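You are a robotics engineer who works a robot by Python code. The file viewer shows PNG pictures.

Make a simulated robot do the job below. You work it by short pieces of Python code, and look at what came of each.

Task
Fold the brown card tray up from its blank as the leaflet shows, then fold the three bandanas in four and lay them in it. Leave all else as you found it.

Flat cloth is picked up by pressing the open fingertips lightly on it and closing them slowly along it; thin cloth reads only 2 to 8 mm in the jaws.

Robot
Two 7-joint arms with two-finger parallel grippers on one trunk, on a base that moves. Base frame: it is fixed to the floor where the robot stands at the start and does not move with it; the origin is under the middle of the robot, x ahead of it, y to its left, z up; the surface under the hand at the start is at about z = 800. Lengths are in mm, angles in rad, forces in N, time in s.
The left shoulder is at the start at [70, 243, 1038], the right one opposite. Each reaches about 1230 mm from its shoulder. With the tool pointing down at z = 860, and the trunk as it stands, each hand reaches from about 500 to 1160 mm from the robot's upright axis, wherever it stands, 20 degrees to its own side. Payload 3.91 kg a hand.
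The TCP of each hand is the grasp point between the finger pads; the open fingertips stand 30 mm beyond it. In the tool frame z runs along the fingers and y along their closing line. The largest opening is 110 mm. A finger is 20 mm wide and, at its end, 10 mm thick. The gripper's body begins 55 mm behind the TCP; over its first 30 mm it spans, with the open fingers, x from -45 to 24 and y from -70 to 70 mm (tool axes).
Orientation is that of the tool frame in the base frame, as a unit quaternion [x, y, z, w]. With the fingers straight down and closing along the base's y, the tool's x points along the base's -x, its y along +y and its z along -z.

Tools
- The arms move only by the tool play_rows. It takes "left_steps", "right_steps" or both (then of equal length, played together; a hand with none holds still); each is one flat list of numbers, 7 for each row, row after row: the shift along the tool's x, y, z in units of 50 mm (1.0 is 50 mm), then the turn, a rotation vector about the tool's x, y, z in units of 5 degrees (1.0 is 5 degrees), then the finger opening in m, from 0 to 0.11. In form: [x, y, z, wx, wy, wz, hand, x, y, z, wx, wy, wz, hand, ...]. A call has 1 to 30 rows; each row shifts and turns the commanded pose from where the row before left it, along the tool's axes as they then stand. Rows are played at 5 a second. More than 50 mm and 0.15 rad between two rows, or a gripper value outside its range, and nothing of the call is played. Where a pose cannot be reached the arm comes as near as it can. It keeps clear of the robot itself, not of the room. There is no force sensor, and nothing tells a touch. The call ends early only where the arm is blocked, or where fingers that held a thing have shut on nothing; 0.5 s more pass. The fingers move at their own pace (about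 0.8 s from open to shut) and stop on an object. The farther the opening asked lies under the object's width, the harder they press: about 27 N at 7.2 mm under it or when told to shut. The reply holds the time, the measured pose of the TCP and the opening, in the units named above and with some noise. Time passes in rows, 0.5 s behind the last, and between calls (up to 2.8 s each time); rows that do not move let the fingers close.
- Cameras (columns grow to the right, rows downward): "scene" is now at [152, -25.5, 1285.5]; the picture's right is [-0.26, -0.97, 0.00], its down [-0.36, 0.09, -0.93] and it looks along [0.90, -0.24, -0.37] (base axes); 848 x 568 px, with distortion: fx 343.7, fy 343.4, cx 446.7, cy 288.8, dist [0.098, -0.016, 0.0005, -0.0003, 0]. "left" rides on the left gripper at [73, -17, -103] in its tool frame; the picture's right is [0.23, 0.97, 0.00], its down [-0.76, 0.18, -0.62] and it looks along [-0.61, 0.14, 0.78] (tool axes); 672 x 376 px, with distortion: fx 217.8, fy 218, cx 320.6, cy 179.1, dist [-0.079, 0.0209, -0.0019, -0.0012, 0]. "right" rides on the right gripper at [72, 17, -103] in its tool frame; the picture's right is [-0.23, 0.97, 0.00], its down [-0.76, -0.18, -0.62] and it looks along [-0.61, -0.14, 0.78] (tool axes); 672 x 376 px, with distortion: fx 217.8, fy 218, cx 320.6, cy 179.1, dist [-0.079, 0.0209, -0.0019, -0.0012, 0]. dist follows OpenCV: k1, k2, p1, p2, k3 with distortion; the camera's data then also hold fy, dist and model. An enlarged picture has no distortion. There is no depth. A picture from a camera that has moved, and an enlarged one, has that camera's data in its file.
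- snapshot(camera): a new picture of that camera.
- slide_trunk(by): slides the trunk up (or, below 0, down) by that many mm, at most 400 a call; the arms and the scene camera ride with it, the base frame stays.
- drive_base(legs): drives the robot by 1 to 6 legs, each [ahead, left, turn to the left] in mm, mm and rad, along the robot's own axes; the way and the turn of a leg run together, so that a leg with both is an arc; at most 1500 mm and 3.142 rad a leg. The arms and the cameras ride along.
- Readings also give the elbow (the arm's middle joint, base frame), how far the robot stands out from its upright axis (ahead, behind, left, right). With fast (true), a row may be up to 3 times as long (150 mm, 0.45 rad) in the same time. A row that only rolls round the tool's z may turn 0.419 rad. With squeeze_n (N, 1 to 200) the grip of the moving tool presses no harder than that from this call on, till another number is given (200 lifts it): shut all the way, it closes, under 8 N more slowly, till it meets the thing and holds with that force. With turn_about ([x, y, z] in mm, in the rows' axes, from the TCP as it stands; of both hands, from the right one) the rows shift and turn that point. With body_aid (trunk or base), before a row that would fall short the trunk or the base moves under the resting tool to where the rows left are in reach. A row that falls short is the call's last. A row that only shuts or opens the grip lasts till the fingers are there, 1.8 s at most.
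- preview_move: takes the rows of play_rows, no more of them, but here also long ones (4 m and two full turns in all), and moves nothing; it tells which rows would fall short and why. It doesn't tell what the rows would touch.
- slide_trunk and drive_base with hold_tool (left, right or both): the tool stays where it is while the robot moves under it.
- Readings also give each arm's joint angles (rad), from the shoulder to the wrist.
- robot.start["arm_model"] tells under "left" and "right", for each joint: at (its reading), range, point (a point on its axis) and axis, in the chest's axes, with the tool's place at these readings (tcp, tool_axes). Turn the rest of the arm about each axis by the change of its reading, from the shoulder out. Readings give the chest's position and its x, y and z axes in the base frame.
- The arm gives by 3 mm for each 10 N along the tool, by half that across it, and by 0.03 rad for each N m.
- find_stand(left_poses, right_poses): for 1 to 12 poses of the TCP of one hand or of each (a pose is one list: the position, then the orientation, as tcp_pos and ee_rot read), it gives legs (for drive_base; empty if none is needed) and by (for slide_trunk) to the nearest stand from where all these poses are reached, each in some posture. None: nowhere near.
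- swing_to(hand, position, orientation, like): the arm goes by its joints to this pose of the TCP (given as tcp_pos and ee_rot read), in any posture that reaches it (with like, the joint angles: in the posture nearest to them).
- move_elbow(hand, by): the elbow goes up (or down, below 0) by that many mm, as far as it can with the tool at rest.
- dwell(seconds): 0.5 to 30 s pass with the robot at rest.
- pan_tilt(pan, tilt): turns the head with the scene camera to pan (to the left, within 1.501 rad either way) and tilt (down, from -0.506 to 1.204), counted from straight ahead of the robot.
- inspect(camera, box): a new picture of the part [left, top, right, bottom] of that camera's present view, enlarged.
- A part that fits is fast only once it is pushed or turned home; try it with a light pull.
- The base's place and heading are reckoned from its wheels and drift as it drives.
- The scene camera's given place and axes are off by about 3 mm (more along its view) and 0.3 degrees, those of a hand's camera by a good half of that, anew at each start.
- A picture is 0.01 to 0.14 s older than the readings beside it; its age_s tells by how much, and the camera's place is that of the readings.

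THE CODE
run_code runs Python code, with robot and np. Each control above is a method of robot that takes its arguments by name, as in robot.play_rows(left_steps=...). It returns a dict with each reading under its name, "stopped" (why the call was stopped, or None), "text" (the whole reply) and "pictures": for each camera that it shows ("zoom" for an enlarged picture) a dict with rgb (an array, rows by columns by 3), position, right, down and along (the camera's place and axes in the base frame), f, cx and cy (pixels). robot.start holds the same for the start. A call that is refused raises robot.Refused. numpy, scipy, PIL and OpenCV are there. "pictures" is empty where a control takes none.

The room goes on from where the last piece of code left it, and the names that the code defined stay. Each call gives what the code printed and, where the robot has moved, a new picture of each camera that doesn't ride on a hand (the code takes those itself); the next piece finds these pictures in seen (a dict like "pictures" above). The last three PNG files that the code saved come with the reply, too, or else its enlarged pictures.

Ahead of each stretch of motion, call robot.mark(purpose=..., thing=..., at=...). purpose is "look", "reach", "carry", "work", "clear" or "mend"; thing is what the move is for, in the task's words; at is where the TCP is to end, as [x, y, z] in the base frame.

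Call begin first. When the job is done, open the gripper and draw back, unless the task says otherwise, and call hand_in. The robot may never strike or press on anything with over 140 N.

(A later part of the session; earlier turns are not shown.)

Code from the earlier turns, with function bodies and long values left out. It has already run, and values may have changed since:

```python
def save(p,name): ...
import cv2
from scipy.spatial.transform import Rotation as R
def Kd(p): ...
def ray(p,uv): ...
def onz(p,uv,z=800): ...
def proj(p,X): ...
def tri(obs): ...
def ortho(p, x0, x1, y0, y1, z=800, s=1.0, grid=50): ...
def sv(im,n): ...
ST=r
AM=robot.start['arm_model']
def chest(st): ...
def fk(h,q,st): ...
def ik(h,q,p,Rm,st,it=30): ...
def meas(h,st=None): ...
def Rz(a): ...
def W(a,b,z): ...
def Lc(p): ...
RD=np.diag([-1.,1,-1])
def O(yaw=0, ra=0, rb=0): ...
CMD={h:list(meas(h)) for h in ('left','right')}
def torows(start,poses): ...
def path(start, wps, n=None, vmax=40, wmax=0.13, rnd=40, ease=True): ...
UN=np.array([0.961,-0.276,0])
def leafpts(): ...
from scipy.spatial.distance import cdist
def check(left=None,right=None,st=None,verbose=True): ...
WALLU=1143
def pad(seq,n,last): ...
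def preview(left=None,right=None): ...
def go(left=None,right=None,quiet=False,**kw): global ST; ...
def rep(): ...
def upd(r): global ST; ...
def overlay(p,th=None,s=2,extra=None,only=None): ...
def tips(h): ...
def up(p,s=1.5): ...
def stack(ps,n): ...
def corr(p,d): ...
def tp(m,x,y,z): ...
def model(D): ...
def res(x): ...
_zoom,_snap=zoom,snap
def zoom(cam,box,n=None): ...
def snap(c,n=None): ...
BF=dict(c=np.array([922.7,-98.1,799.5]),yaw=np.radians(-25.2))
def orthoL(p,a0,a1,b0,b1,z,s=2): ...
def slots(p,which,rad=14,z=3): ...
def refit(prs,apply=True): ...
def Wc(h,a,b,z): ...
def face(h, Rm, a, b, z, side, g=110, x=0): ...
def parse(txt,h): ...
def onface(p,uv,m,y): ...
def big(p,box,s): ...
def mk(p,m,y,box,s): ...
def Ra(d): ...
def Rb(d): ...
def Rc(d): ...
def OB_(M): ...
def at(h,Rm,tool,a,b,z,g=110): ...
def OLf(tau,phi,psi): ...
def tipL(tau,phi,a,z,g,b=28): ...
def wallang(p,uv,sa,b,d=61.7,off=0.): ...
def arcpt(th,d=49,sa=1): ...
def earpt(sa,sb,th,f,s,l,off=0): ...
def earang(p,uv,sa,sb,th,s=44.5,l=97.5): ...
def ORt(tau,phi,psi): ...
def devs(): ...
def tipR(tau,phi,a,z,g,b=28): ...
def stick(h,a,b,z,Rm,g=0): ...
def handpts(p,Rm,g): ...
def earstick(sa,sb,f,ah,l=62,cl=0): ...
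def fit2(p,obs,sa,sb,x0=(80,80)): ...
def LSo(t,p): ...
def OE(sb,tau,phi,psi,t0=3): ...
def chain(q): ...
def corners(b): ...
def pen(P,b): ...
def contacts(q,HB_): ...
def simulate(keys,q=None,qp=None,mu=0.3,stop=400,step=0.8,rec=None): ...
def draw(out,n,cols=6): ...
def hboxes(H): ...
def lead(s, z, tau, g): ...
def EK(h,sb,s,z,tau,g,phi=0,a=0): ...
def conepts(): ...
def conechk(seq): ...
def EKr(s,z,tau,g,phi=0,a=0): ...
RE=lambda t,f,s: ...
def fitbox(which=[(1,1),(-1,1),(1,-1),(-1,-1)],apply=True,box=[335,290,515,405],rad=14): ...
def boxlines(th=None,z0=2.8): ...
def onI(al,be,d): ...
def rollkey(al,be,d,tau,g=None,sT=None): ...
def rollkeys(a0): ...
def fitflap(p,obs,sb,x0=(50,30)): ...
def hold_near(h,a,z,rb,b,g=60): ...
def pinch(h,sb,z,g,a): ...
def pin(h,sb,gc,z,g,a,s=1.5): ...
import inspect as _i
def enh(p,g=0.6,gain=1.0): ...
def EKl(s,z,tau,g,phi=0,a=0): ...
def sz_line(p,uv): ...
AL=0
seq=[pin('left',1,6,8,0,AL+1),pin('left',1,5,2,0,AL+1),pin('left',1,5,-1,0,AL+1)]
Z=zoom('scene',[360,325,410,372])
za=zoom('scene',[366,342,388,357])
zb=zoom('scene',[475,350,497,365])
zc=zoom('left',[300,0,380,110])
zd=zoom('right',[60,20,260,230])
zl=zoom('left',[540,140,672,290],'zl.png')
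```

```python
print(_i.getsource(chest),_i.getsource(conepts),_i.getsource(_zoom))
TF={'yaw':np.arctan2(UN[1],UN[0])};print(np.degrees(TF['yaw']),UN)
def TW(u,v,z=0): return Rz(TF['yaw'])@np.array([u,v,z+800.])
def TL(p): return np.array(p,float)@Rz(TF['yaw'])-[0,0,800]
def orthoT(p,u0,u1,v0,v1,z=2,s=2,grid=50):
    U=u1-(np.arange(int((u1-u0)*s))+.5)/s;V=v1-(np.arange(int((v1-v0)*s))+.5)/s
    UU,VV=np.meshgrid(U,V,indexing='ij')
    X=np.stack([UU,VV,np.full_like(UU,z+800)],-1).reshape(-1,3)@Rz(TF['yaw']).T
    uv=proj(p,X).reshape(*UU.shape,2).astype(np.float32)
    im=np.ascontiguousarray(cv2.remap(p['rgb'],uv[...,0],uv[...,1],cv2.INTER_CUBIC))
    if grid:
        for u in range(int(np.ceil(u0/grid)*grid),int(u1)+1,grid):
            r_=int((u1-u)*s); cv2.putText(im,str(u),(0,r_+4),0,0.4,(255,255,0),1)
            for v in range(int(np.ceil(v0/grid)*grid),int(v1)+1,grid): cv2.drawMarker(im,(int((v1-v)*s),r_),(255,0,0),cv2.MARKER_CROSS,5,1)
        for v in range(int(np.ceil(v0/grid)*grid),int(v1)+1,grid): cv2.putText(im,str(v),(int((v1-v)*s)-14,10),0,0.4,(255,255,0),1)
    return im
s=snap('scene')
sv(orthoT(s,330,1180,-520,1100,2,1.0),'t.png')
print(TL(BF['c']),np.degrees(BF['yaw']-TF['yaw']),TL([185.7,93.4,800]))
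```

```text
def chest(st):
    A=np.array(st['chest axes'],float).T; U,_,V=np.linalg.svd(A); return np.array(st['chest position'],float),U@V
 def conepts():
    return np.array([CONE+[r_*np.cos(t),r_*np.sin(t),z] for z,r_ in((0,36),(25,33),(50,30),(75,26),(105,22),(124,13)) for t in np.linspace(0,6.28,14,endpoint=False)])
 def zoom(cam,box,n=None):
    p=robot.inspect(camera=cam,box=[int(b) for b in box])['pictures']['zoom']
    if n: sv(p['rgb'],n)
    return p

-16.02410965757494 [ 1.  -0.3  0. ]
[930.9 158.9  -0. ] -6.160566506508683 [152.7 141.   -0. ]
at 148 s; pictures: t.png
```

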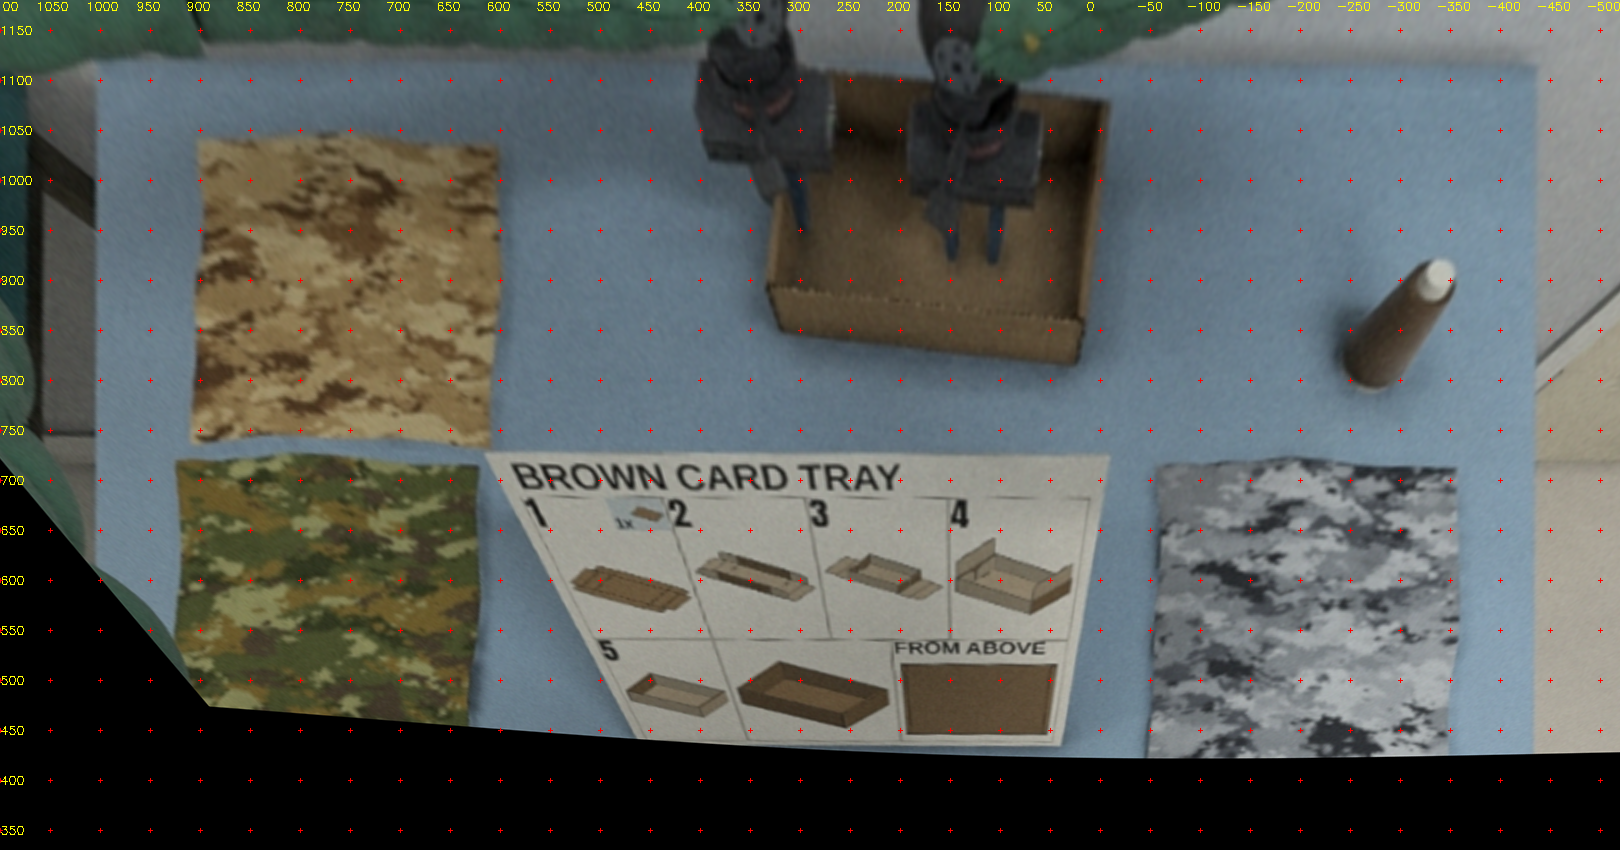

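```python
def OT(yaw=0,lu=0,lv=0,fy=0):
    # tool down, yaw in the table frame (+fy), wrist leaning toward +u / +v by lu / lv degrees
    return Rz(TF['yaw']+np.radians(fy))@R.from_rotvec(np.radians([-lv,lu,0])).as_matrix()@Rz(np.radians(yaw))@RD
DT={'left':np.array([-1.6,1.0,1.9]),'right':np.array([-2.0,1.0,1.9])}
def TP(h,u,v,z,Rm,g): return (TW(*(np.array([u,v,z],float)-DT[h]))-Rm@np.array([0,0,30.]),Rm,g/1000)
def fake(u,v,hd,z=1386):
    H=TF['yaw']+np.radians(hd);p=TW(u,v,0)+Rz(H)@[13,0,0];p[2]=z
    st=dict(ST);st['chest position']=list(p);st['chest axes']=Rz(H).T.tolist();return st
def carryq(st0,st1,poses):  # poses ride with the chest from st0 to st1
    c0,R0=chest(st0);c1,R1=chest(st1);M=R1@R0.T
    return {h:(c1+M@(p[0]-c0),M@p[1],p[2]) for h,p in poses.items()}
def seg(A,B,n):
    return np.linspace(A,B,n)
def check2(Ls,Rs,st,q0=None,verbose=True):
    q={h:np.array((q0 or {}).get(h,st[h+'_joint angles']),float) for h in('left','right')};LP=leafpts();CP=conepts()
    mn={};arg={}
    def put(k,v,i):
        if k not in mn or v<mn[k]: mn[k]=v;arg[k]=i
    for i,(a,b) in enumerate(zip(Ls,Rs)):
        hp={};ap={};rad=np.r_[np.full(12,62.),np.linspace(58,42,16),[50]]
        for h,ps in(('left',a),('right',b)):
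            q[h],e=ik(h,q[h],ps[0],ps[1],st);put('-err',-e*300,i)
            pts=fk(h,q[h],st)[2];hp[h]=handpts(*ps);rg=np.array(AM[h]['range'])
            ap[h]=np.vstack([seg(pts[1],pts[3],12),seg(pts[3],pts[5],16),pts[5:6]])
            put('wall',min(WALLU-(hp[h]@UN).max(),(WALLU-rad-ap[h]@UN).min()),i)
            put('leaf'+h[0],min(cdist(hp[h],LP).min(),(cdist(ap[h],LP).min(1)-rad).min()),i)
            put('cone',cdist(hp[h],CP).min(),i)
            m=np.minimum(q[h]-rg[:,0],rg[:,1]-q[h]);put('lim'+h[0]+'%',m.min()*100,(i,int(m.argmin())+1))
            put('elb'+h[0]+'%',q[h][3]*100,i)
        put('hands',cdist(hp['left'],hp['right']).min(),i)
        put('arms',(cdist(ap['left'],ap['right'])-rad[:,None]-rad[None]).min(),i)
        put('armhand',min((cdist(ap['left'],hp['right']).min(1)-rad).min(),(cdist(ap['right'],hp['left']).min(1)-rad).min()),i)
    if verbose: print(len(Ls),'rows',{k:(round(float(v)),arg[k]) for k,v in mn.items()})
    return mn,q
def both(start,WL,WR,n=6):
    Ls=[];Rs=[];a,b=start
    for A,B in zip(WL,WR):
        Ls+=path(a,[A],n=n,ease=False);Rs+=path(b,[B],n=n,ease=False);a,b=A,B
    return Ls,Rs
TY_=np.degrees(BF['yaw']-TF['yaw']);TC=TL(BF['c'])
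def TB(a,b): return (TC+Rz(np.radians(TY_))@[a,b,0])[:2]
def plan(cu,vl,vr,far,lay,ru,yl=-90,cv=None):
    WL=[];WR=[];cv=cv or (vl+vr)/2;dv=cv-(vl+vr)/2
    for u,z,lu,g,d in((cu,150,0,50,0),(cu,0,0,50,0),(ru-175,165,0,0,dv),(ru,15,30,0,dv),(ru+30,70,20,50,dv)):
        WL.append(TP('left',u,vl+d,z,OT(yl,lu),g));WR.append(TP('right',u,vr+d,z,OT(-90,lu),g))
    def pair(c,z,fy,lv,g,sep=108,ln=10):
        d=Rz(np.radians(fy))[:2,0]*sep/2;o={}
        for h in('left','right'):
            s_=1 if h==far else -1
            o[h]=TP(h,*(np.array(c)+s_*d),z,OT(-179 if s_>0 else 0,s_*ln,lv,fy),g)
        WL.append(o['left']);WR.append(o['right'])
    c=(ru-65,cv)
    pair(c,70,0,0,50,sep=170);pair(c,0,0,0,50);pair(c,230,0,0,0);pair(TB(0,-lay*125),230,TY_,0,0);pair(TB(0,-lay*120),150,TY_,0,0);pair(TB(0,lay*20),20,TY_,lay*30,0)
    return WL,WR
for stand in [(153,141,-1.8),(110,-60,10),(100,-20,0),(130,-100,15)]:
    st=fake(*stand)
    for far in('left','right'):
        for yl in (-90,90):
            if yl==90 and far=='left':continue
            WL,WR=plan(565,-72,-338,far,1,650,yl)
            s0=carryq(ST,st,{h:(CMD[h][0]+[0,0,300],CMD[h][1],.03) for h in CMD})
            Ls,Rs=both((s0['left'],s0['right']),WL,WR,4)
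            print(stand,far,yl,end=' ');check2(Ls,Rs,st)
```

```text
(153, 141, -1.8) left -90 44 rows {'-err': (-92, 31), 'wall': (25, 43), 'leafl': (-15, 7), 'cone': (36, 15), 'liml%': (25, (27, 2)), 'elbl%': (122, 43), 'leafr': (96, 33), 'limr%': (0, (5, 3)), 'elbr%': (140, 43), 'hands': (19, 43), 'arms': (22, 43), 'armhand': (0, 43)}
(153, 141, -1.8) right -90 44 rows {'-err': (0, 13), 'wall': (25, 43), 'leafl': (-15, 7), 'cone': (36, 15), 'liml%': (15, (23, 2)), 'elbl%': (155, 15), 'leafr': (143, 1), 'limr%': (0, (5, 3)), 'elbr%': (84, 43), 'hands': (20, 43), 'arms': (60, 43), 'armhand': (53, 43)}
(153, 141, -1.8) right 90 44 rows {'-err': (-100, 11), 'wall': (25, 43), 'leafl': (-55, 4), 'cone': (36, 15), 'liml%': (0, (3, 6)), 'elbl%': (155, 15), 'leafr': (143, 1), 'limr%': (0, (5, 3)), 'elbr%': (84, 43), 'hands': (20, 43), 'arms': (60, 43), 'armhand': (53, 43)}
(110, -60, 10) left -90 44 rows {'-err': (-112, 31), 'wall': (25, 43), 'leafl': (-36, 7), 'cone': (36, 15), 'liml%': (0, (43, 7)), 'elbl%': (85, 43), 'leafr': (96, 33), 'limr%': (0, (10, 4)), 'elbr%': (104, 43), 'hands': (19, 43), 'arms': (-27, 43), 'armhand': (-37, 42)}
(110, -60, 10) right -90 44 rows {'-err': (-1920, 43), 'wall': (25, 43), 'leafl': (-36, 7), 'cone': (36, 15), 'liml%': (17, (11, 4)), 'elbl%': (148, 43), 'leafr': (138, 1), 'limr%': (0, (10, 4)), 'elbr%': (3, 43), 'hands': (20, 43), 'arms': (58, 42), 'armhand': (52, 42)}
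(110, -60, 10) right 90 44 rows {'-err': (-1920, 43), 'wall': (25, 43), 'leafl': (-49, 29), 'cone': (36, 15), 'liml%': (0, (3, 7)), 'elbl%': (148, 43), 'leafr': (138, 1), 'limr%': (0, (10, 4)), 'elbr%': (3, 43), 'hands': (20, 43), 'arms': (58, 42), 'armhand': (52, 42)}
(100, -20, 0) left -90 44 rows {'-err': (-54, 31), 'wall': (25, 43), 'leafl': (-30, 7), 'cone': (36, 15), 'liml%': (6, (43, 7)), 'elbl%': (102, 43), 'leafr': (96, 33), 'limr%': (0, (11, 4)), 'elbr%': (94, 43), 'hands': (19, 43), 'arms': (-9, 43), 'armhand': (-24, 43)}
(100, -20, 0) right -90 44 rows {'-err': (-978, 43), 'wall': (25, 43), 'leafl': (-30, 7), 'cone': (36, 15), 'liml%': (16, (11, 4)), 'elbl%': (158, 43), 'leafr': (134, 42), 'limr%': (0, (11, 4)), 'elbr%': (33, 42), 'hands': (20, 43), 'arms': (33, 42), 'armhand': (32, 42)}
(100, -20, 0) right 90 44 rows {'-err': (-978, 43), 'wall': (25, 43), 'leafl': (-55, 21), 'cone': (36, 15), 'liml%': (0, (3, 6)), 'elbl%': (158, 43), 'leafr': (134, 42), 'limr%': (0, (11, 4)), 'elbr%': (33, 42), 'hands': (20, 43), 'arms': (33, 42), 'armhand': (32, 42)}
(130, -100, 15) left -90 44 rows {'-err': (-146, 31), 'wall': (25, 43), 'leafl': (-34, 7), 'cone': (36, 15), 'liml%': (0, (43, 7)), 'elbl%': (82, 43), 'leafr': (96, 33), 'limr%': (0, (3, 4)), 'elbr%': (107, 43), 'hands': (19, 43), 'arms': (-35, 43), 'armhand': (-36, 42)}
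(130, -100, 15) right -90 44 rows {'-err': (-138, 11), 'wall': (25, 43), 'leafl': (-34, 7), 'cone': (36, 15), 'liml%': (13, (11, 4)), 'elbl%': (146, 43), 'leafr': (132, 1), 'limr%': (0, (3, 4)), 'elbr%': (49, 43), 'hands': (20, 43), 'arms': (57, 43), 'armhand': (45, 43)}
(130, -100, 15) right 90 44 rows {'-err': (-138, 11), 'wall': (25, 43), 'leafl': (-47, 16), 'cone': (36, 15), 'liml%': (0, (3, 7)), 'elbl%': (146, 43), 'leafr': (132, 1), 'limr%': (0, (3, 4)), 'elbr%': (49, 43), 'hands': (20, 43), 'arms': (57, 43), 'armhand': (45, 43)}
at 148 s; pictures: none, as the robot has not moved
```

```python
import time
def plan(cu,vl,vr,far,lay,ru,lnl=0,cv=None,a0=-4):
    WL=[];WR=[];cv=cv or (vl+vr)/2;dv=cv-(vl+vr)/2
    for u,z,lu,g,d in((cu,120,0,50,0),(cu,0,0,50,0),(ru-175,165,0,0,dv),(ru,15,30,0,dv),(ru+30,70,20,50,dv)):
        WL.append(TP('left',u,vl+d,z,OT(-90,lu,lnl),g));WR.append(TP('right',u,vr+d,z,OT(-90,lu),g))
    def pair(c,z,fy,lv,g,sep=108,ln=10):
        d=Rz(np.radians(fy))[:2,0]*sep/2;o={}
        for h in('left','right'):
            s_=1 if h==far else -1
            o[h]=TP(h,*(np.array(c)+s_*d),z,OT(-179 if s_>0 else 0,s_*ln,lv,fy),g)
        WL.append(o['left']);WR.append(o['right'])
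    c=(ru-65,cv)
    pair(c,70,0,0,50,sep=170);pair(c,0,0,0,50);pair(c,230,0,0,0);pair(TB(a0,-lay*125),230,TY_,0,0);pair(TB(a0,-lay*120),150,TY_,0,0);pair(TB(a0,lay*20),20,TY_,lay*30,0)
    return WL,WR
def score(mn):
    return min(mn['leafl'],mn['leafr'],mn['arms']+10,mn['armhand']+10,mn['liml%']*3,mn['limr%']*3,mn['elbl%']-20,mn['elbr%']-20)+mn['-err']*0.3
rng=np.random.default_rng(0);res=[];t0=time.time()
while time.time()-t0<50:
    stand=(rng.uniform(20,170),rng.uniform(-200,200),rng.uniform(-25,25),rng.uniform(1330,1490));far=rng.choice(['left','right']);lay=rng.choice([1,-1])
    st=fake(*stand);WL,WR=plan(565,-80,-330,far,lay,665,-10,cv=-225)
    s0=carryq(ST,st,{h:(CMD[h][0]+[0,0,200],CMD[h][1],.03) for h in CMD})
    Ls,Rs=both((s0['left'],s0['right']),WL,WR,2)
    mn,_=check2(Ls,Rs,st,verbose=False);res.append((score(mn),np.round(stand),far,lay,{k:round(float(v)) for k,v in mn.items()}))
res.sort(key=lambda r:-r[0]);print(len(res))
for r_ in res[:10]:print(r_)
```

```text
312
(np.float64(-0.007669243502830678), array([ 132.,  141.,  -18., 1443.]), np.str_('left'), np.int64(-1), {'-err': 0, 'wall': 22, 'leafl': 19, 'cone': 27, 'liml%': 43, 'elbl%': 116, 'leafr': 66, 'limr%': 0, 'elbr%': 130, 'hands': 19, 'arms': 40, 'armhand': 34})
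(np.float64(-0.00794961238577255), array([ 159.,  120.,   -5., 1467.]), np.str_('right'), np.int64(1), {'-err': 0, 'wall': 28, 'leafl': 9, 'cone': 27, 'liml%': 15, 'elbl%': 135, 'leafr': 153, 'limr%': 0, 'elbr%': 49, 'hands': 20, 'arms': 47, 'armhand': 44})
(np.float64(-0.00825025324840798), array([ 155.,   59.,   -5., 1478.]), np.str_('right'), np.int64(-1), {'-err': 0, 'wall': 22, 'leafl': 11, 'cone': 27, 'liml%': 20, 'elbl%': 143, 'leafr': 173, 'limr%': 0, 'elbr%': 76, 'hands': 21, 'arms': 57, 'armhand': 39})
(np.float64(-0.008405879561970458), array([ 159.,  187.,  -24., 1468.]), np.str_('left'), np.int64(-1), {'-err': 0, 'wall': 22, 'leafl': 31, 'cone': 27, 'liml%': 43, 'elbl%': 121, 'leafr': 66, 'limr%': 0, 'elbr%': 135, 'hands': 19, 'arms': 40, 'armhand': 34})
(np.float64(-0.00857072658530986), array([ 158.,   85.,   -8., 1479.]), np.str_('left'), np.int64(1), {'-err': 0, 'wall': 29, 'leafl': 16, 'cone': 27, 'liml%': 19, 'elbl%': 119, 'leafr': 103, 'limr%': 0, 'elbr%': 107, 'hands': 19, 'arms': 30, 'armhand': 10})
(np.float64(-0.008575543016411035), array([ 145.,  106.,  -13., 1334.]), np.str_('right'), np.int64(-1), {'-err': 0, 'wall': 22, 'leafl': 17, 'cone': 27, 'liml%': 25, 'elbl%': 164, 'leafr': 182, 'limr%': 0, 'elbr%': 85, 'hands': 21, 'arms': 52, 'armhand': 33})
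(np.float64(-0.008687916792054802), array([  83.,  151.,  -21., 1443.]), np.str_('left'), np.int64(-1), {'-err': 0, 'wall': 22, 'leafl': 11, 'cone': 27, 'liml%': 45, 'elbl%': 102, 'leafr': 66, 'limr%': 0, 'elbr%': 113, 'hands': 19, 'arms': 32, 'armhand': 27})
(np.float64(-0.008747412491474026), array([ 125.,  178.,  -19., 1468.]), np.str_('left'), np.int64(1), {'-err': 0, 'wall': 29, 'leafl': 16, 'cone': 27, 'liml%': 29, 'elbl%': 122, 'leafr': 103, 'limr%': 0, 'elbr%': 101, 'hands': 19, 'arms': 38, 'armhand': 18})
(np.float64(-0.008903657497752012), array([ 115.,  136.,  -11., 1413.]), np.str_('left'), np.int64(-1), {'-err': 0, 'wall': 22, 'leafl': 5, 'cone': 27, 'liml%': 39, 'elbl%': 104, 'leafr': 66, 'limr%': 0, 'elbr%': 138, 'hands': 19, 'arms': 30, 'armhand': 27})
(np.float64(-0.008924352934663565), array([ 167.,  138.,   -4., 1487.]), np.str_('right'), np.int64(-1), {'-err': 0, 'wall': 22, 'leafl': 8, 'cone': 27, 'liml%': 10, 'elbl%': 128, 'leafr': 147, 'limr%': 0, 'elbr%': 100, 'hands': 21, 'arms': 56, 'armhand': 38})
at 148 s; pictures: none, as the robot has not moved
```

```python
def swivel(h,q,ps,st,dz):
    q=np.array(q,float);z0=fk(h,q,st)[2][3][2];rg=np.array(AM[h]['range'])
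    for _ in range(200):
        x,Rx,pts,axs=fk(h,q,st);J=np.vstack([np.cross(axs,x-pts).T/300,axs.T]);nv=np.linalg.svd(J)[2][-1]
        dzq=(fk(h,q+nv*1e-3,st)[2][3][2]-pts[3][2])
        if (pts[3][2]-z0-dz)*np.sign(dz)>=0:break
        q2=q+nv*0.02*np.sign(dzq)*np.sign(dz)
        if (q2<rg[:,0]+.05).any() or (q2>rg[:,1]-.05).any():break
        q,_=ik(h,q2,ps[0],ps[1],st)
    return q
LP=leafpts();rad=np.r_[np.full(12,62.),np.linspace(58,42,16),[50]]
def armpts(h,q,st):
    pts=fk(h,q,st)[2];return np.vstack([seg(pts[1],pts[3],12),seg(pts[3],pts[5],16),pts[5:6]])
for stand in [(153,141,-1.8,1386),(153,141,-1.8,1486),(130,120,-15,1440),(60,-100,0,1440),(30,-200,0,1386)]:
    st=fake(*stand)
    for lnl in(0,-10,-20):
        ps=TP('left',565,-80,0,OT(-90,0,lnl),50);s0=carryq(ST,st,{'left':CMD['left']})['left']
        q=np.array(ST['left_joint angles'])
        for p_ in path(s0,[ps],n=10,ease=False): q,e=ik('left',q,p_[0],p_[1],st)
        o=[]
        for dz in(0,80,160):
            q2=swivel('left',q,ps,st,dz) if dz else q
            o.append((round((cdist(armpts('left',q2,st),LP).min(1)-rad).min()),TL(fk('left',q2,st)[2][3]).round().tolist(),round(q2[2],2)))
        print(stand,lnl,round(cdist(handpts(*ps),LP).min()),o)
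```

```text
(153, 141, -1.8, 1386) 0 22 [(-15, [749.0, 338.0, 423.0], np.float64(-2.09)), (1, [760.0, 282.0, 504.0], np.float64(-2.25)), (21, [746.0, 206.0, 587.0], np.float64(-2.4))]
(153, 141, -1.8, 1386) -10 45 [(0, [745.0, 298.0, 427.0], np.float64(-2.1)), (24, [751.0, 241.0, 510.0], np.float64(-2.25)), (48, [732.0, 170.0, 589.0], np.float64(-2.4))]
(153, 141, -1.8, 1386) -20 68 [(13, [736.0, 260.0, 425.0], np.float64(-2.11)), (43, [739.0, 202.0, 509.0], np.float64(-2.27)), (62, [726.0, 157.0, 561.0], np.float64(-2.37))]
(153, 141, -1.8, 1486) 0 22 [(-17, [724.0, 326.0, 463.0], np.float64(-2.17)), (8, [741.0, 255.0, 546.0], np.float64(-2.36)), (26, [732.0, 184.0, 609.0], np.float64(-2.52))]
(153, 141, -1.8, 1486) -10 45 [(1, [719.0, 286.0, 465.0], np.float64(-2.18)), (31, [731.0, 219.0, 546.0], np.float64(-2.37)), (51, [721.0, 160.0, 600.0], np.float64(-2.5))]
(153, 141, -1.8, 1486) -20 68 [(15, [709.0, 248.0, 463.0], np.float64(-2.19)), (51, [716.0, 181.0, 543.0], np.float64(-2.38)), (60, [713.0, 160.0, 564.0], np.float64(-2.44))]
(130, 120, -15, 1440) 0 22 [(-4, [774.0, 304.0, 461.0], np.float64(-2.14)), (16, [786.0, 230.0, 544.0], np.float64(-2.35)), (33, [774.0, 156.0, 608.0], np.float64(-2.51))]
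(130, 120, -15, 1440) -10 45 [(17, [771.0, 264.0, 464.0], np.float64(-2.15)), (42, [777.0, 191.0, 546.0], np.float64(-2.35)), (65, [758.0, 116.0, 613.0], np.float64(-2.51))]
(130, 120, -15, 1440) -20 68 [(33, [763.0, 226.0, 461.0], np.float64(-2.15)), (64, [765.0, 157.0, 541.0], np.float64(-2.35)), (90, [743.0, 87.0, 605.0], np.float64(-2.51))]
(60, -100, 0, 1440) 0 22 [(-21, [618.0, 334.0, 493.0], np.float64(-2.2)), (7, [659.0, 257.0, 575.0], np.float64(-2.44)), (17, [668.0, 223.0, 603.0], np.float64(-2.51))]
(60, -100, 0, 1440) -10 45 [(-2, [635.0, 289.0, 496.0], np.float64(-2.21)), (33, [667.0, 212.0, 576.0], np.float64(-2.44)), (46, [673.0, 176.0, 605.0], np.float64(-2.51))]
(60, -100, 0, 1440) -20 68 [(15, [645.0, 244.0, 495.0], np.float64(-2.23)), (60, [671.0, 161.0, 578.0], np.float64(-2.46)), (71, [673.0, 134.0, 599.0], np.float64(-2.51))]
(30, -200, 0, 1386) 0 22 [(-13, [548.0, 338.0, 490.0], np.float64(-2.19)), (5, [594.0, 272.0, 572.0], np.float64(-2.44)), (12, [605.0, 249.0, 593.0], np.float64(-2.51))]
(30, -200, 0, 1386) -10 45 [(0, [574.0, 296.0, 495.0], np.float64(-2.21)), (31, [615.0, 222.0, 578.0], np.float64(-2.46)), (39, [622.0, 200.0, 596.0], np.float64(-2.51))]
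(30, -200, 0, 1386) -20 68 [(13, [596.0, 250.0, 496.0], np.float64(-2.24)), (56, [630.0, 170.0, 579.0], np.float64(-2.48)), (62, [633.0, 157.0, 589.0], np.float64(-2.51))]
at 148 s; pictures: none, as the robot has not moved
```

```python
Ls=[pin('left',1,9,10,6,AL+1),pin('left',1,9,13,24,AL+1),pin('left',1,9,30,32,AL+1),pin('left',1,9,60,36,AL+1),pin('left',1,20,90,42,AL-4),pin('left',1,40,112,48,AL-14)]
r0=Lc(meas('right')[0])
Rs=[tuple(CMD['right'])]*2+[stick('right',r0[0],r0[1],8,O(0),30),stick('right',r0[0],r0[1],40,O(0),36),stick('right',r0[0]-2,r0[1]-3,78,O(0),42),stick('right',r0[0]-12,r0[1]-16,108,O(0),48)]
c=check(Ls,Rs)
robot.mark(purpose='clear',thing="the brown card tray",at=list(map(float,Ls[-1][0])))
go(Ls,Rs);print(devs())
Z=zoom('scene',[360,285,500,380]);sv(enh(Z,0.8),'z.png')
l=snap('left');sv(up(l,2),'l.png')
r=snap('right');sv(up(r,2),'r.png')
```

```text
6 rows {'wall': 129, 'leafL': 173, 'leafR': 210, 'hands': 47, 'arms': 61, 'err': 0}
  left q [1.45, 0.66, -1.89, 1.67, 1.43, -1.19, 0.97] elbow [ 840.5  461.6 1321.1]
  right q [1.59, 0.36, -2.11, 1.61, -1.57, 1.04, -1.82] elbow [ 622.  -468.5 1380.7]
left loc [-13.2 130.1 142.8] dev [-1.   1.9  2.7] rot [-0.2 -0.2  0.2] gap 48.2 q [1.47, 0.69, -1.9, 1.72, 1.42, -1.19, 1.0] elb [839.0, 471.0, 1330.0]
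right loc [-15.  -48.4 138. ] dev [-1.9  1.6  1.9] rot [-0.1  0.1 -0.1] gap 48.0 q [1.61, 0.37, -2.12, 1.66, -1.58, 1.04, -1.78] elb [622.0, -474.0, 1390.0]
t 149.4 chest [200.9, 89.3, 1386.2]
{'left': array([0.8, 0.9, 0.8]), 'right': array([ 0.3,  0.5, -0. ])}
at 149 s; pictures: scene, z.png, l.png, r.png
```

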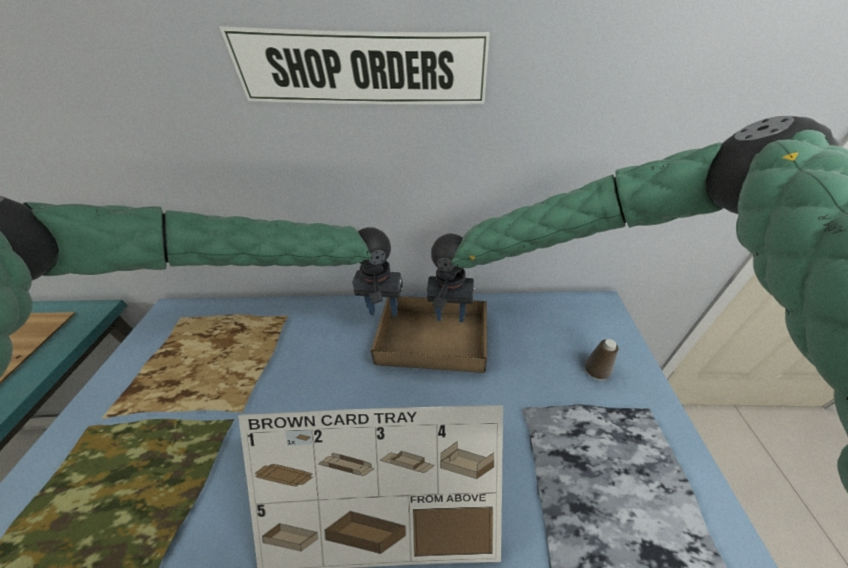

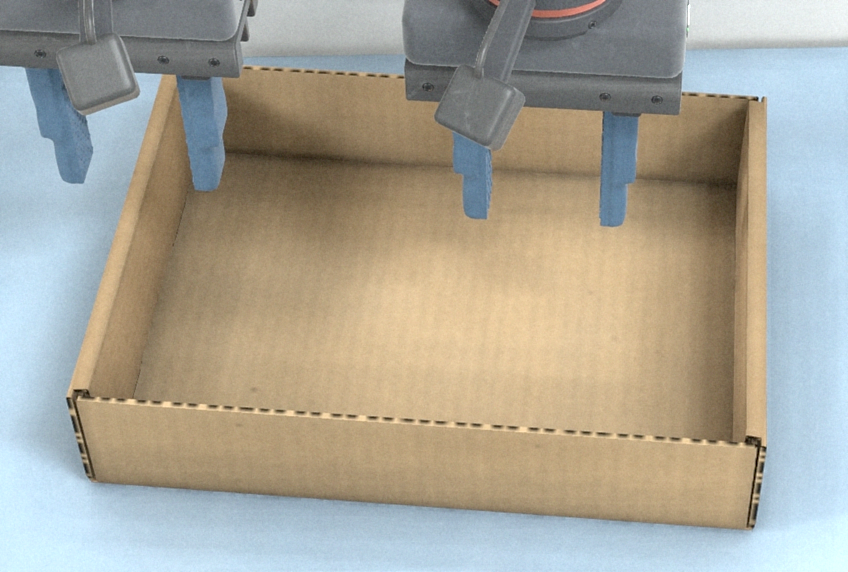

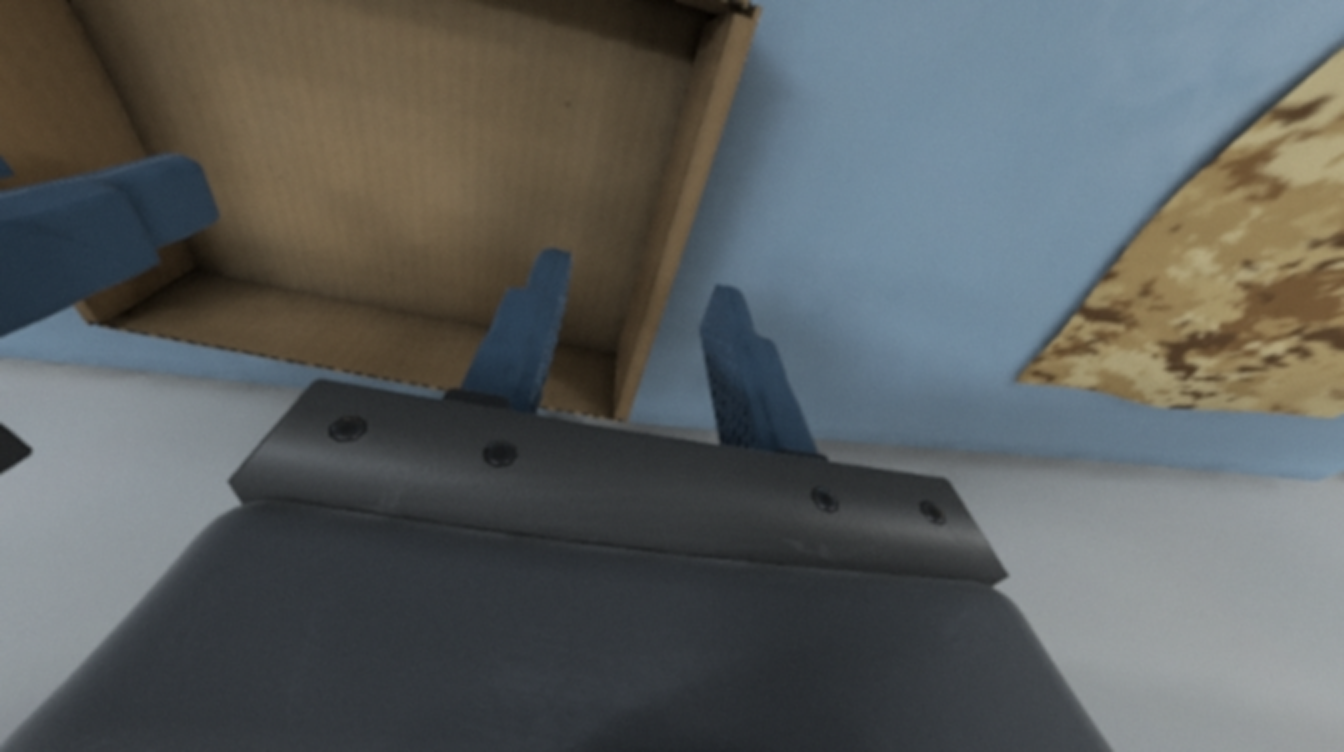

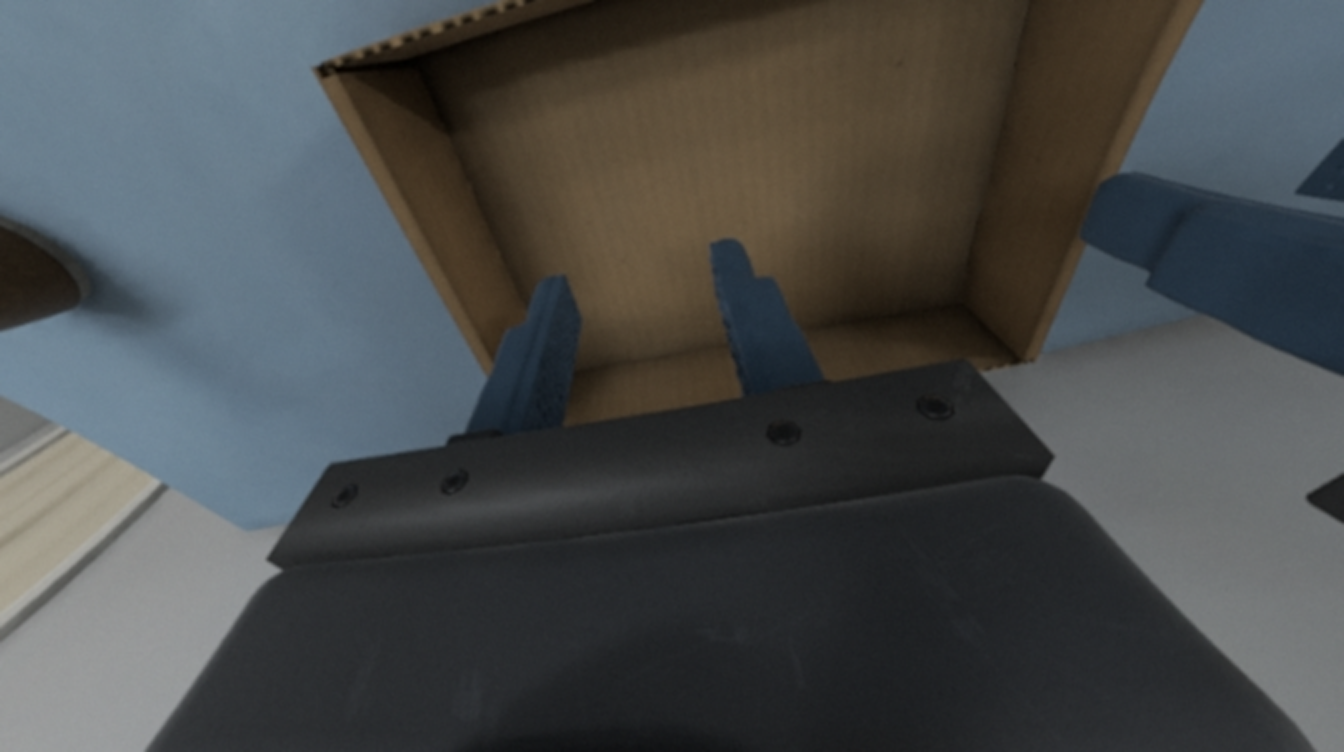

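```python
za=zoom('right',[460,0,530,80]);zb=zoom('right',[455,70,525,160])
zc=zoom('right',[200,40,270,110]);zd=zoom('right',[220,90,290,160])
sv(np.vstack([np.hstack([enh(za),enh(zb)]),np.hstack([enh(zc),enh(zd)])]),'tabs.png')
ze=zoom('scene',[366,318,406,368]);zf=zoom('scene',[462,318,502,372])
sv(np.hstack([enh(ze,.8),enh(zf,.8)]),'tabs2.png')
```

```text
at 149 s; pictures: tabs.png, tabs2.png
```

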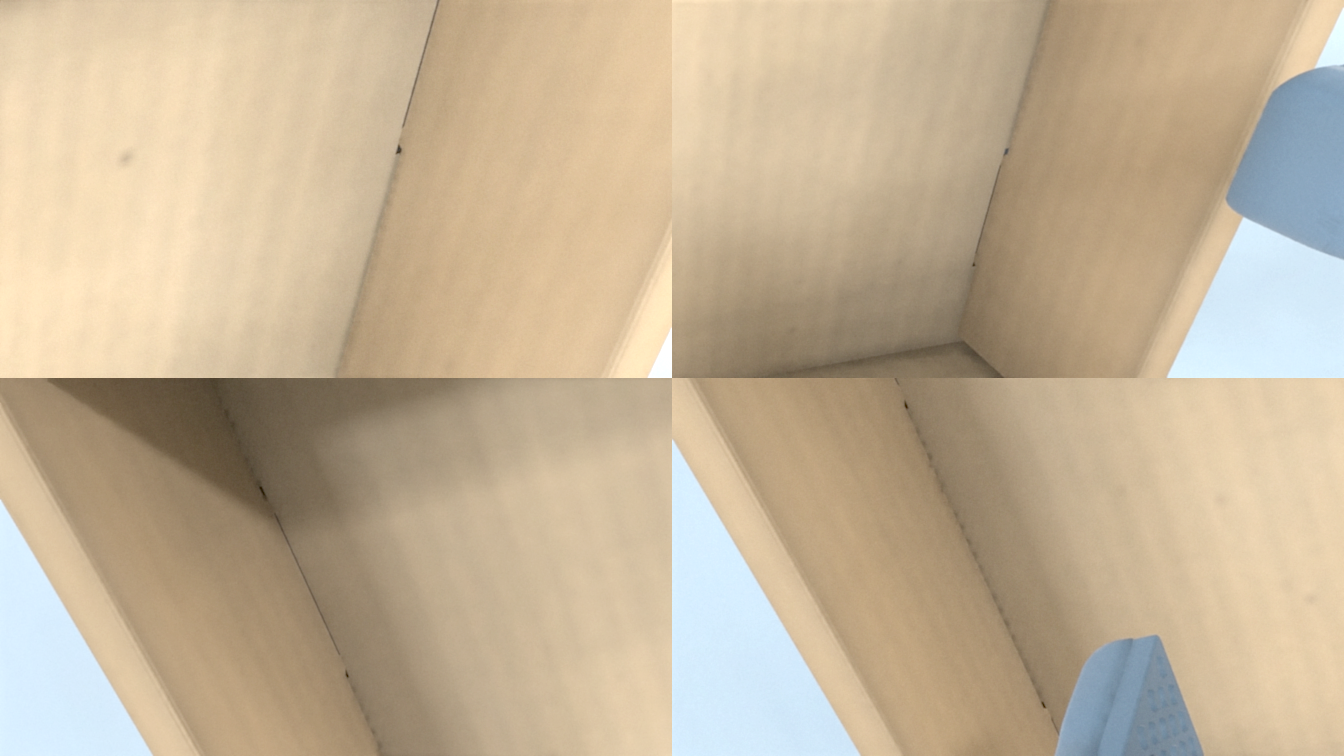

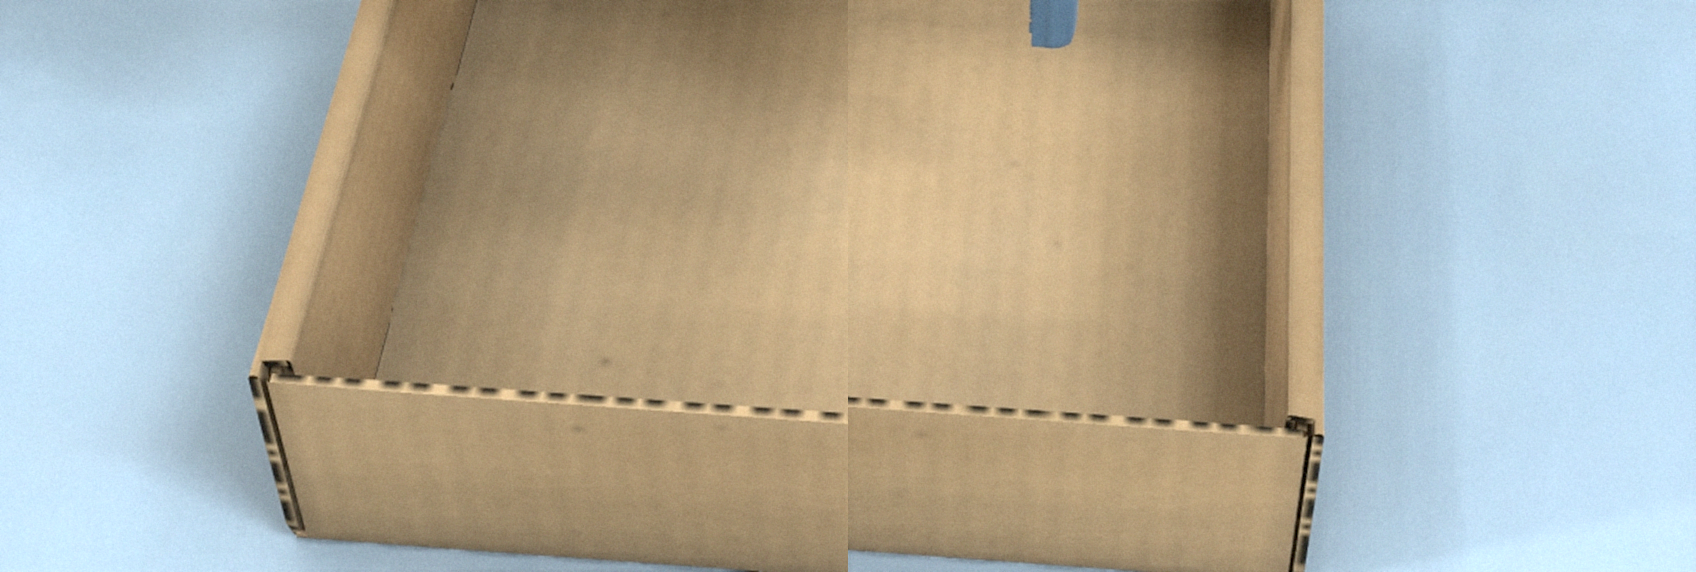

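```python
robot.mark(purpose='look',thing='the grey bandana',at=list(map(float,meas('right')[0])))
r_=robot.pan_tilt(pan=-0.35,tilt=1.0);ST=r_
s=snap('scene')
def boxof(p,X,m=10):
    uv=proj(p,X);H,W_=p['rgb'].shape[:2]
    return [max(0,uv[:,0].min()-m),max(0,uv[:,1].min()-m),min(W_,uv[:,0].max()+m),min(H,uv[:,1].max()+m)]
def region(u0,u1,v0,v1,z=0): return [TW(u,v,z) for u in(u0,u1) for v in(v0,v1)]
Z=zoom('scene',boxof(s,region(380,760,-440,0)),'z.png')
sv(orthoT(Z,360,780,-450,0,2,2),'t.png')
rep()
```

```text
left loc [-13.5 129.6 142.1] dev [-1.3  1.4  2. ] rot [-0.2 -0.2  0.2] gap 48.2 q [1.47, 0.69, -1.9, 1.72, 1.41, -1.19, 1.0] elb [839.0, 471.0, 1330.0]
right loc [-15.3 -48.2 137.4] dev [-2.2  1.8  1.3] rot [-0.1 -0.  -0.1] gap 48.0 q [1.61, 0.37, -2.12, 1.66, -1.59, 1.03, -1.77] elb [621.0, -475.0, 1391.0]
t 150.6 chest [202.3, 89.8, 1386.3]
at 151 s; pictures: scene, z.png, t.png
```

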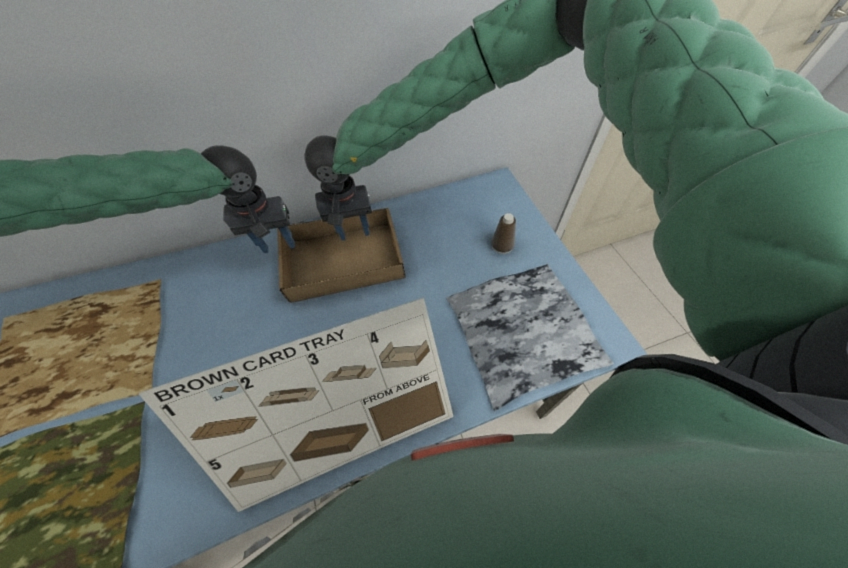

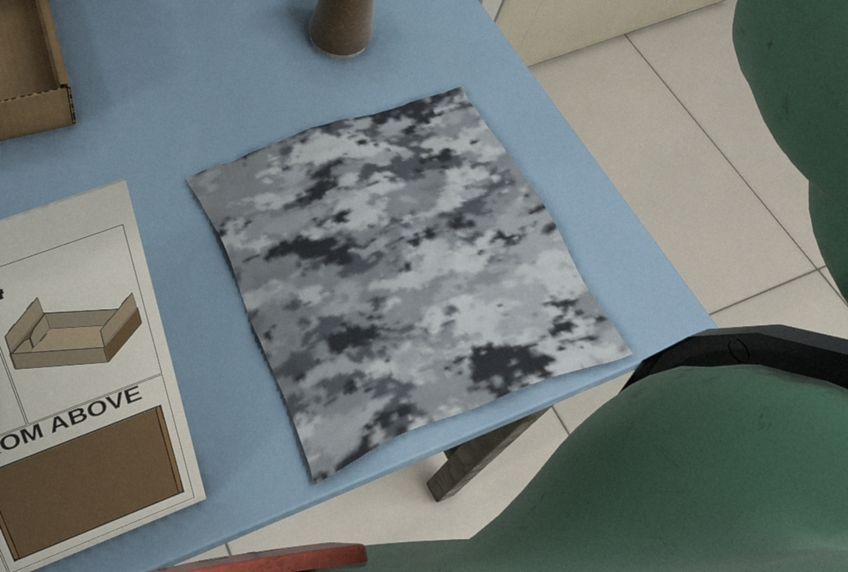

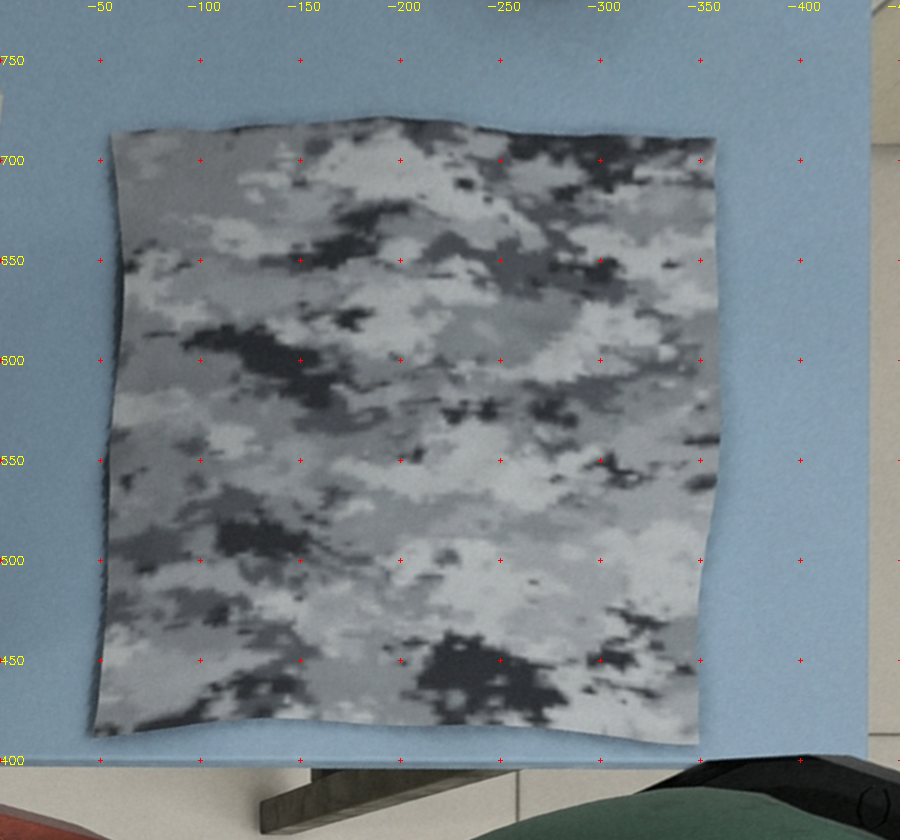

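```python
def tipT(h,ps=None):
    p,Rm,g=meas(h) if ps is None else ps
    return TL(p+Rm@[0,0,30])
def sync(WL,WR,n=None,vmax=40,wmax=0.135,rnd=50,start=None):
    a,b=start or (CMD['left'],CMD['right'])
    if n is None: n=max(len(path(a,WL,vmax=vmax,wmax=wmax,rnd=rnd)),len(path(b,WR,vmax=vmax,wmax=wmax,rnd=rnd)))
    return path(a,WL,n=n,vmax=vmax,wmax=wmax,rnd=rnd),path(b,WR,n=n,vmax=vmax,wmax=wmax,rnd=rnd)
def maxstep(seq,start):
    P=[start]+list(seq)
    return max(np.linalg.norm(b[0]-a[0]) for a,b in zip(P[:-1],P[1:])),max(R.from_matrix(a[1].T@b[1]).magnitude() for a,b in zip(P[:-1],P[1:]))
G0=64
WL=[TP('left',800,60,170,OT(-45,0,-6),56),TP('left',610,-75,130,OT(-82,0,-12),G0),TP('left',565,-80,55,OT(-91,0,-13),G0)]
WR=[TP('right',740,-130,165,OT(-48,0,0),56),TP('right',590,-310,115,OT(-85,0,0),G0),TP('right',560.5,-334,55,OT(-91,0,0),G0)]
L1,R1=sync(WL,WR);print(len(L1),maxstep(L1,CMD['left']),maxstep(R1,CMD['right']))
PL,PR=plan(563,-80,-334,'right',1,665,-13,cv=-220)
L2,R2=both((L1[-1],R1[-1]),PL[1:],PR[1:],4)
for dz in(0,80,130,180):
    q0={'left':swivel('left',ST['left_joint angles'],CMD['left'],ST,dz) if dz else np.array(ST['left_joint angles'])}
    print(dz,TL(fk('left',q0['left'],ST)[2][3]),q0['left'].round(2))
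    mn,q=check2(L1,R1,ST,q0);print('  ',TL(fk('left',q['left'],ST)[2][3]),[round(v,2) for v in q['left']],[round(v,2) for v in q['right']])
    mn,q=check2(L2,R2,ST,q)
print(preview(L1,R1))
```

```text
17 (np.float64(38.49944688538855), 0.10557071843368779) (np.float64(39.41665390994255), 0.10624331835237182)
0 [682.1 687.6 527.6] [ 1.5  0.7 -1.9  1.7  1.4 -1.2  1. ]
17 rows {'-err': (0, 7), 'wall': (154, 0), 'leafl': (23, 11), 'cone': (113, 10), 'liml%': (31, (16, 2)), 'elbl%': (171, 0), 'leafr': (128, 5), 'limr%': (9, (16, 3)), 'elbr%': (168, 0), 'hands': (10, 11), 'arms': (58, 7), 'armhand': (39, 11)}
   [756.6 287.3 467.1] [np.float64(1.38), np.float64(-0.09), np.float64(-2.06), np.float64(1.84), np.float64(1.35), np.float64(-1.38), np.float64(0.45)] [np.float64(1.69), np.float64(1.45), np.float64(-2.47), np.float64(2.25), np.float64(-2.12), np.float64(0.97), np.float64(-0.63)]
40 rows {'-err': (0, 5), 'wall': (28, 39), 'leafl': (5, 3), 'cone': (28, 22), 'liml%': (12, (19, 2)), 'elbl%': (139, 11), 'leafr': (184, 28), 'limr%': (5, (7, 4)), 'elbr%': (88, 39), 'hands': (20, 39), 'arms': (62, 39), 'armhand': (43, 16)}
80 [713.9 640.2 610.2] [ 1.7  0.6 -2.2  1.7  1.6 -1.   1. ]
17 rows {'-err': (0, 7), 'wall': (154, 0), 'leafl': (23, 11), 'cone': (113, 10), 'liml%': (20, (16, 2)), 'elbl%': (171, 0), 'leafr': (128, 5), 'limr%': (9, (16, 3)), 'elbr%': (168, 0), 'hands': (10, 11), 'arms': (58, 7), 'armhand': (39, 11)}
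   [756.3 232.8 554.8] [np.float64(1.55), np.float64(-0.2), np.float64(-2.21), np.float64(1.84), np.float64(1.49), np.float64(-1.17), np.float64(0.49)] [np.float64(1.69), np.float64(1.45), np.float64(-2.47), np.float64(2.25), np.float64(-2.12), np.float64(0.97), np.float64(-0.63)]
40 rows {'-err': (-2, 19), 'wall': (28, 39), 'leafl': (31, 3), 'cone': (28, 22), 'liml%': (0, (19, 2)), 'elbl%': (139, 11), 'leafr': (184, 28), 'limr%': (5, (7, 4)), 'elbr%': (88, 39), 'hands': (20, 39), 'arms': (62, 39), 'armhand': (43, 16)}
130 [726.8 604.3 658.7] [ 1.8  0.5 -2.4  1.7  1.7 -0.8  1. ]
17 rows {'-err': (0, 7), 'wall': (154, 0), 'leafl': (23, 11), 'cone': (113, 10), 'liml%': (13, (16, 2)), 'elbl%': (171, 0), 'leafr': (128, 5), 'limr%': (9, (16, 3)), 'elbr%': (168, 0), 'hands': (10, 11), 'arms': (58, 7), 'armhand': (39, 11)}
   [745.2 196.9 601.3] [np.float64(1.65), np.float64(-0.27), np.float64(-2.28), np.float64(1.84), np.float64(1.58), np.float64(-1.04), np.float64(0.49)] [np.float64(1.69), np.float64(1.45), np.float64(-2.47), np.float64(2.25), np.float64(-2.12), np.float64(0.97), np.float64(-0.63)]
40 rows {'-err': (-4, 19), 'wall': (28, 39), 'leafl': (47, 3), 'cone': (28, 22), 'liml%': (0, (18, 2)), 'elbl%': (139, 11), 'leafr': (184, 28), 'limr%': (5, (7, 4)), 'elbr%': (88, 39), 'hands': (20, 39), 'arms': (62, 39), 'armhand': (43, 16)}
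180 [734.  573.4 690. ] [ 1.8  0.4 -2.5  1.7  1.8 -0.8  1. ]
17 rows {'-err': (0, 7), 'wall': (154, 0), 'leafl': (23, 11), 'cone': (113, 10), 'liml%': (6, (0, 3)), 'elbl%': (171, 0), 'leafr': (128, 5), 'limr%': (9, (16, 3)), 'elbr%': (168, 0), 'hands': (10, 11), 'arms': (58, 7), 'armhand': (39, 11)}
   [732.6 170.  631.7] [np.float64(1.71), np.float64(-0.33), np.float64(-2.33), np.float64(1.84), np.float64(1.64), np.float64(-0.95), np.float64(0.49)] [np.float64(1.69), np.float64(1.45), np.float64(-2.47), np.float64(2.25), np.float64(-2.12), np.float64(0.97), np.float64(-0.63)]
40 rows {'-err': (-4, 19), 'wall': (28, 39), 'leafl': (50, 1), 'cone': (28, 22), 'liml%': (0, (18, 2)), 'elbl%': (139, 11), 'leafr': (184, 28), 'limr%': (5, (7, 4)), 'elbr%': (88, 39), 'hands': (20, 39), 'arms': (62, 39), 'armhand': (43, 16)}
every row is in reach
None
at 151 s; pictures: scene
```

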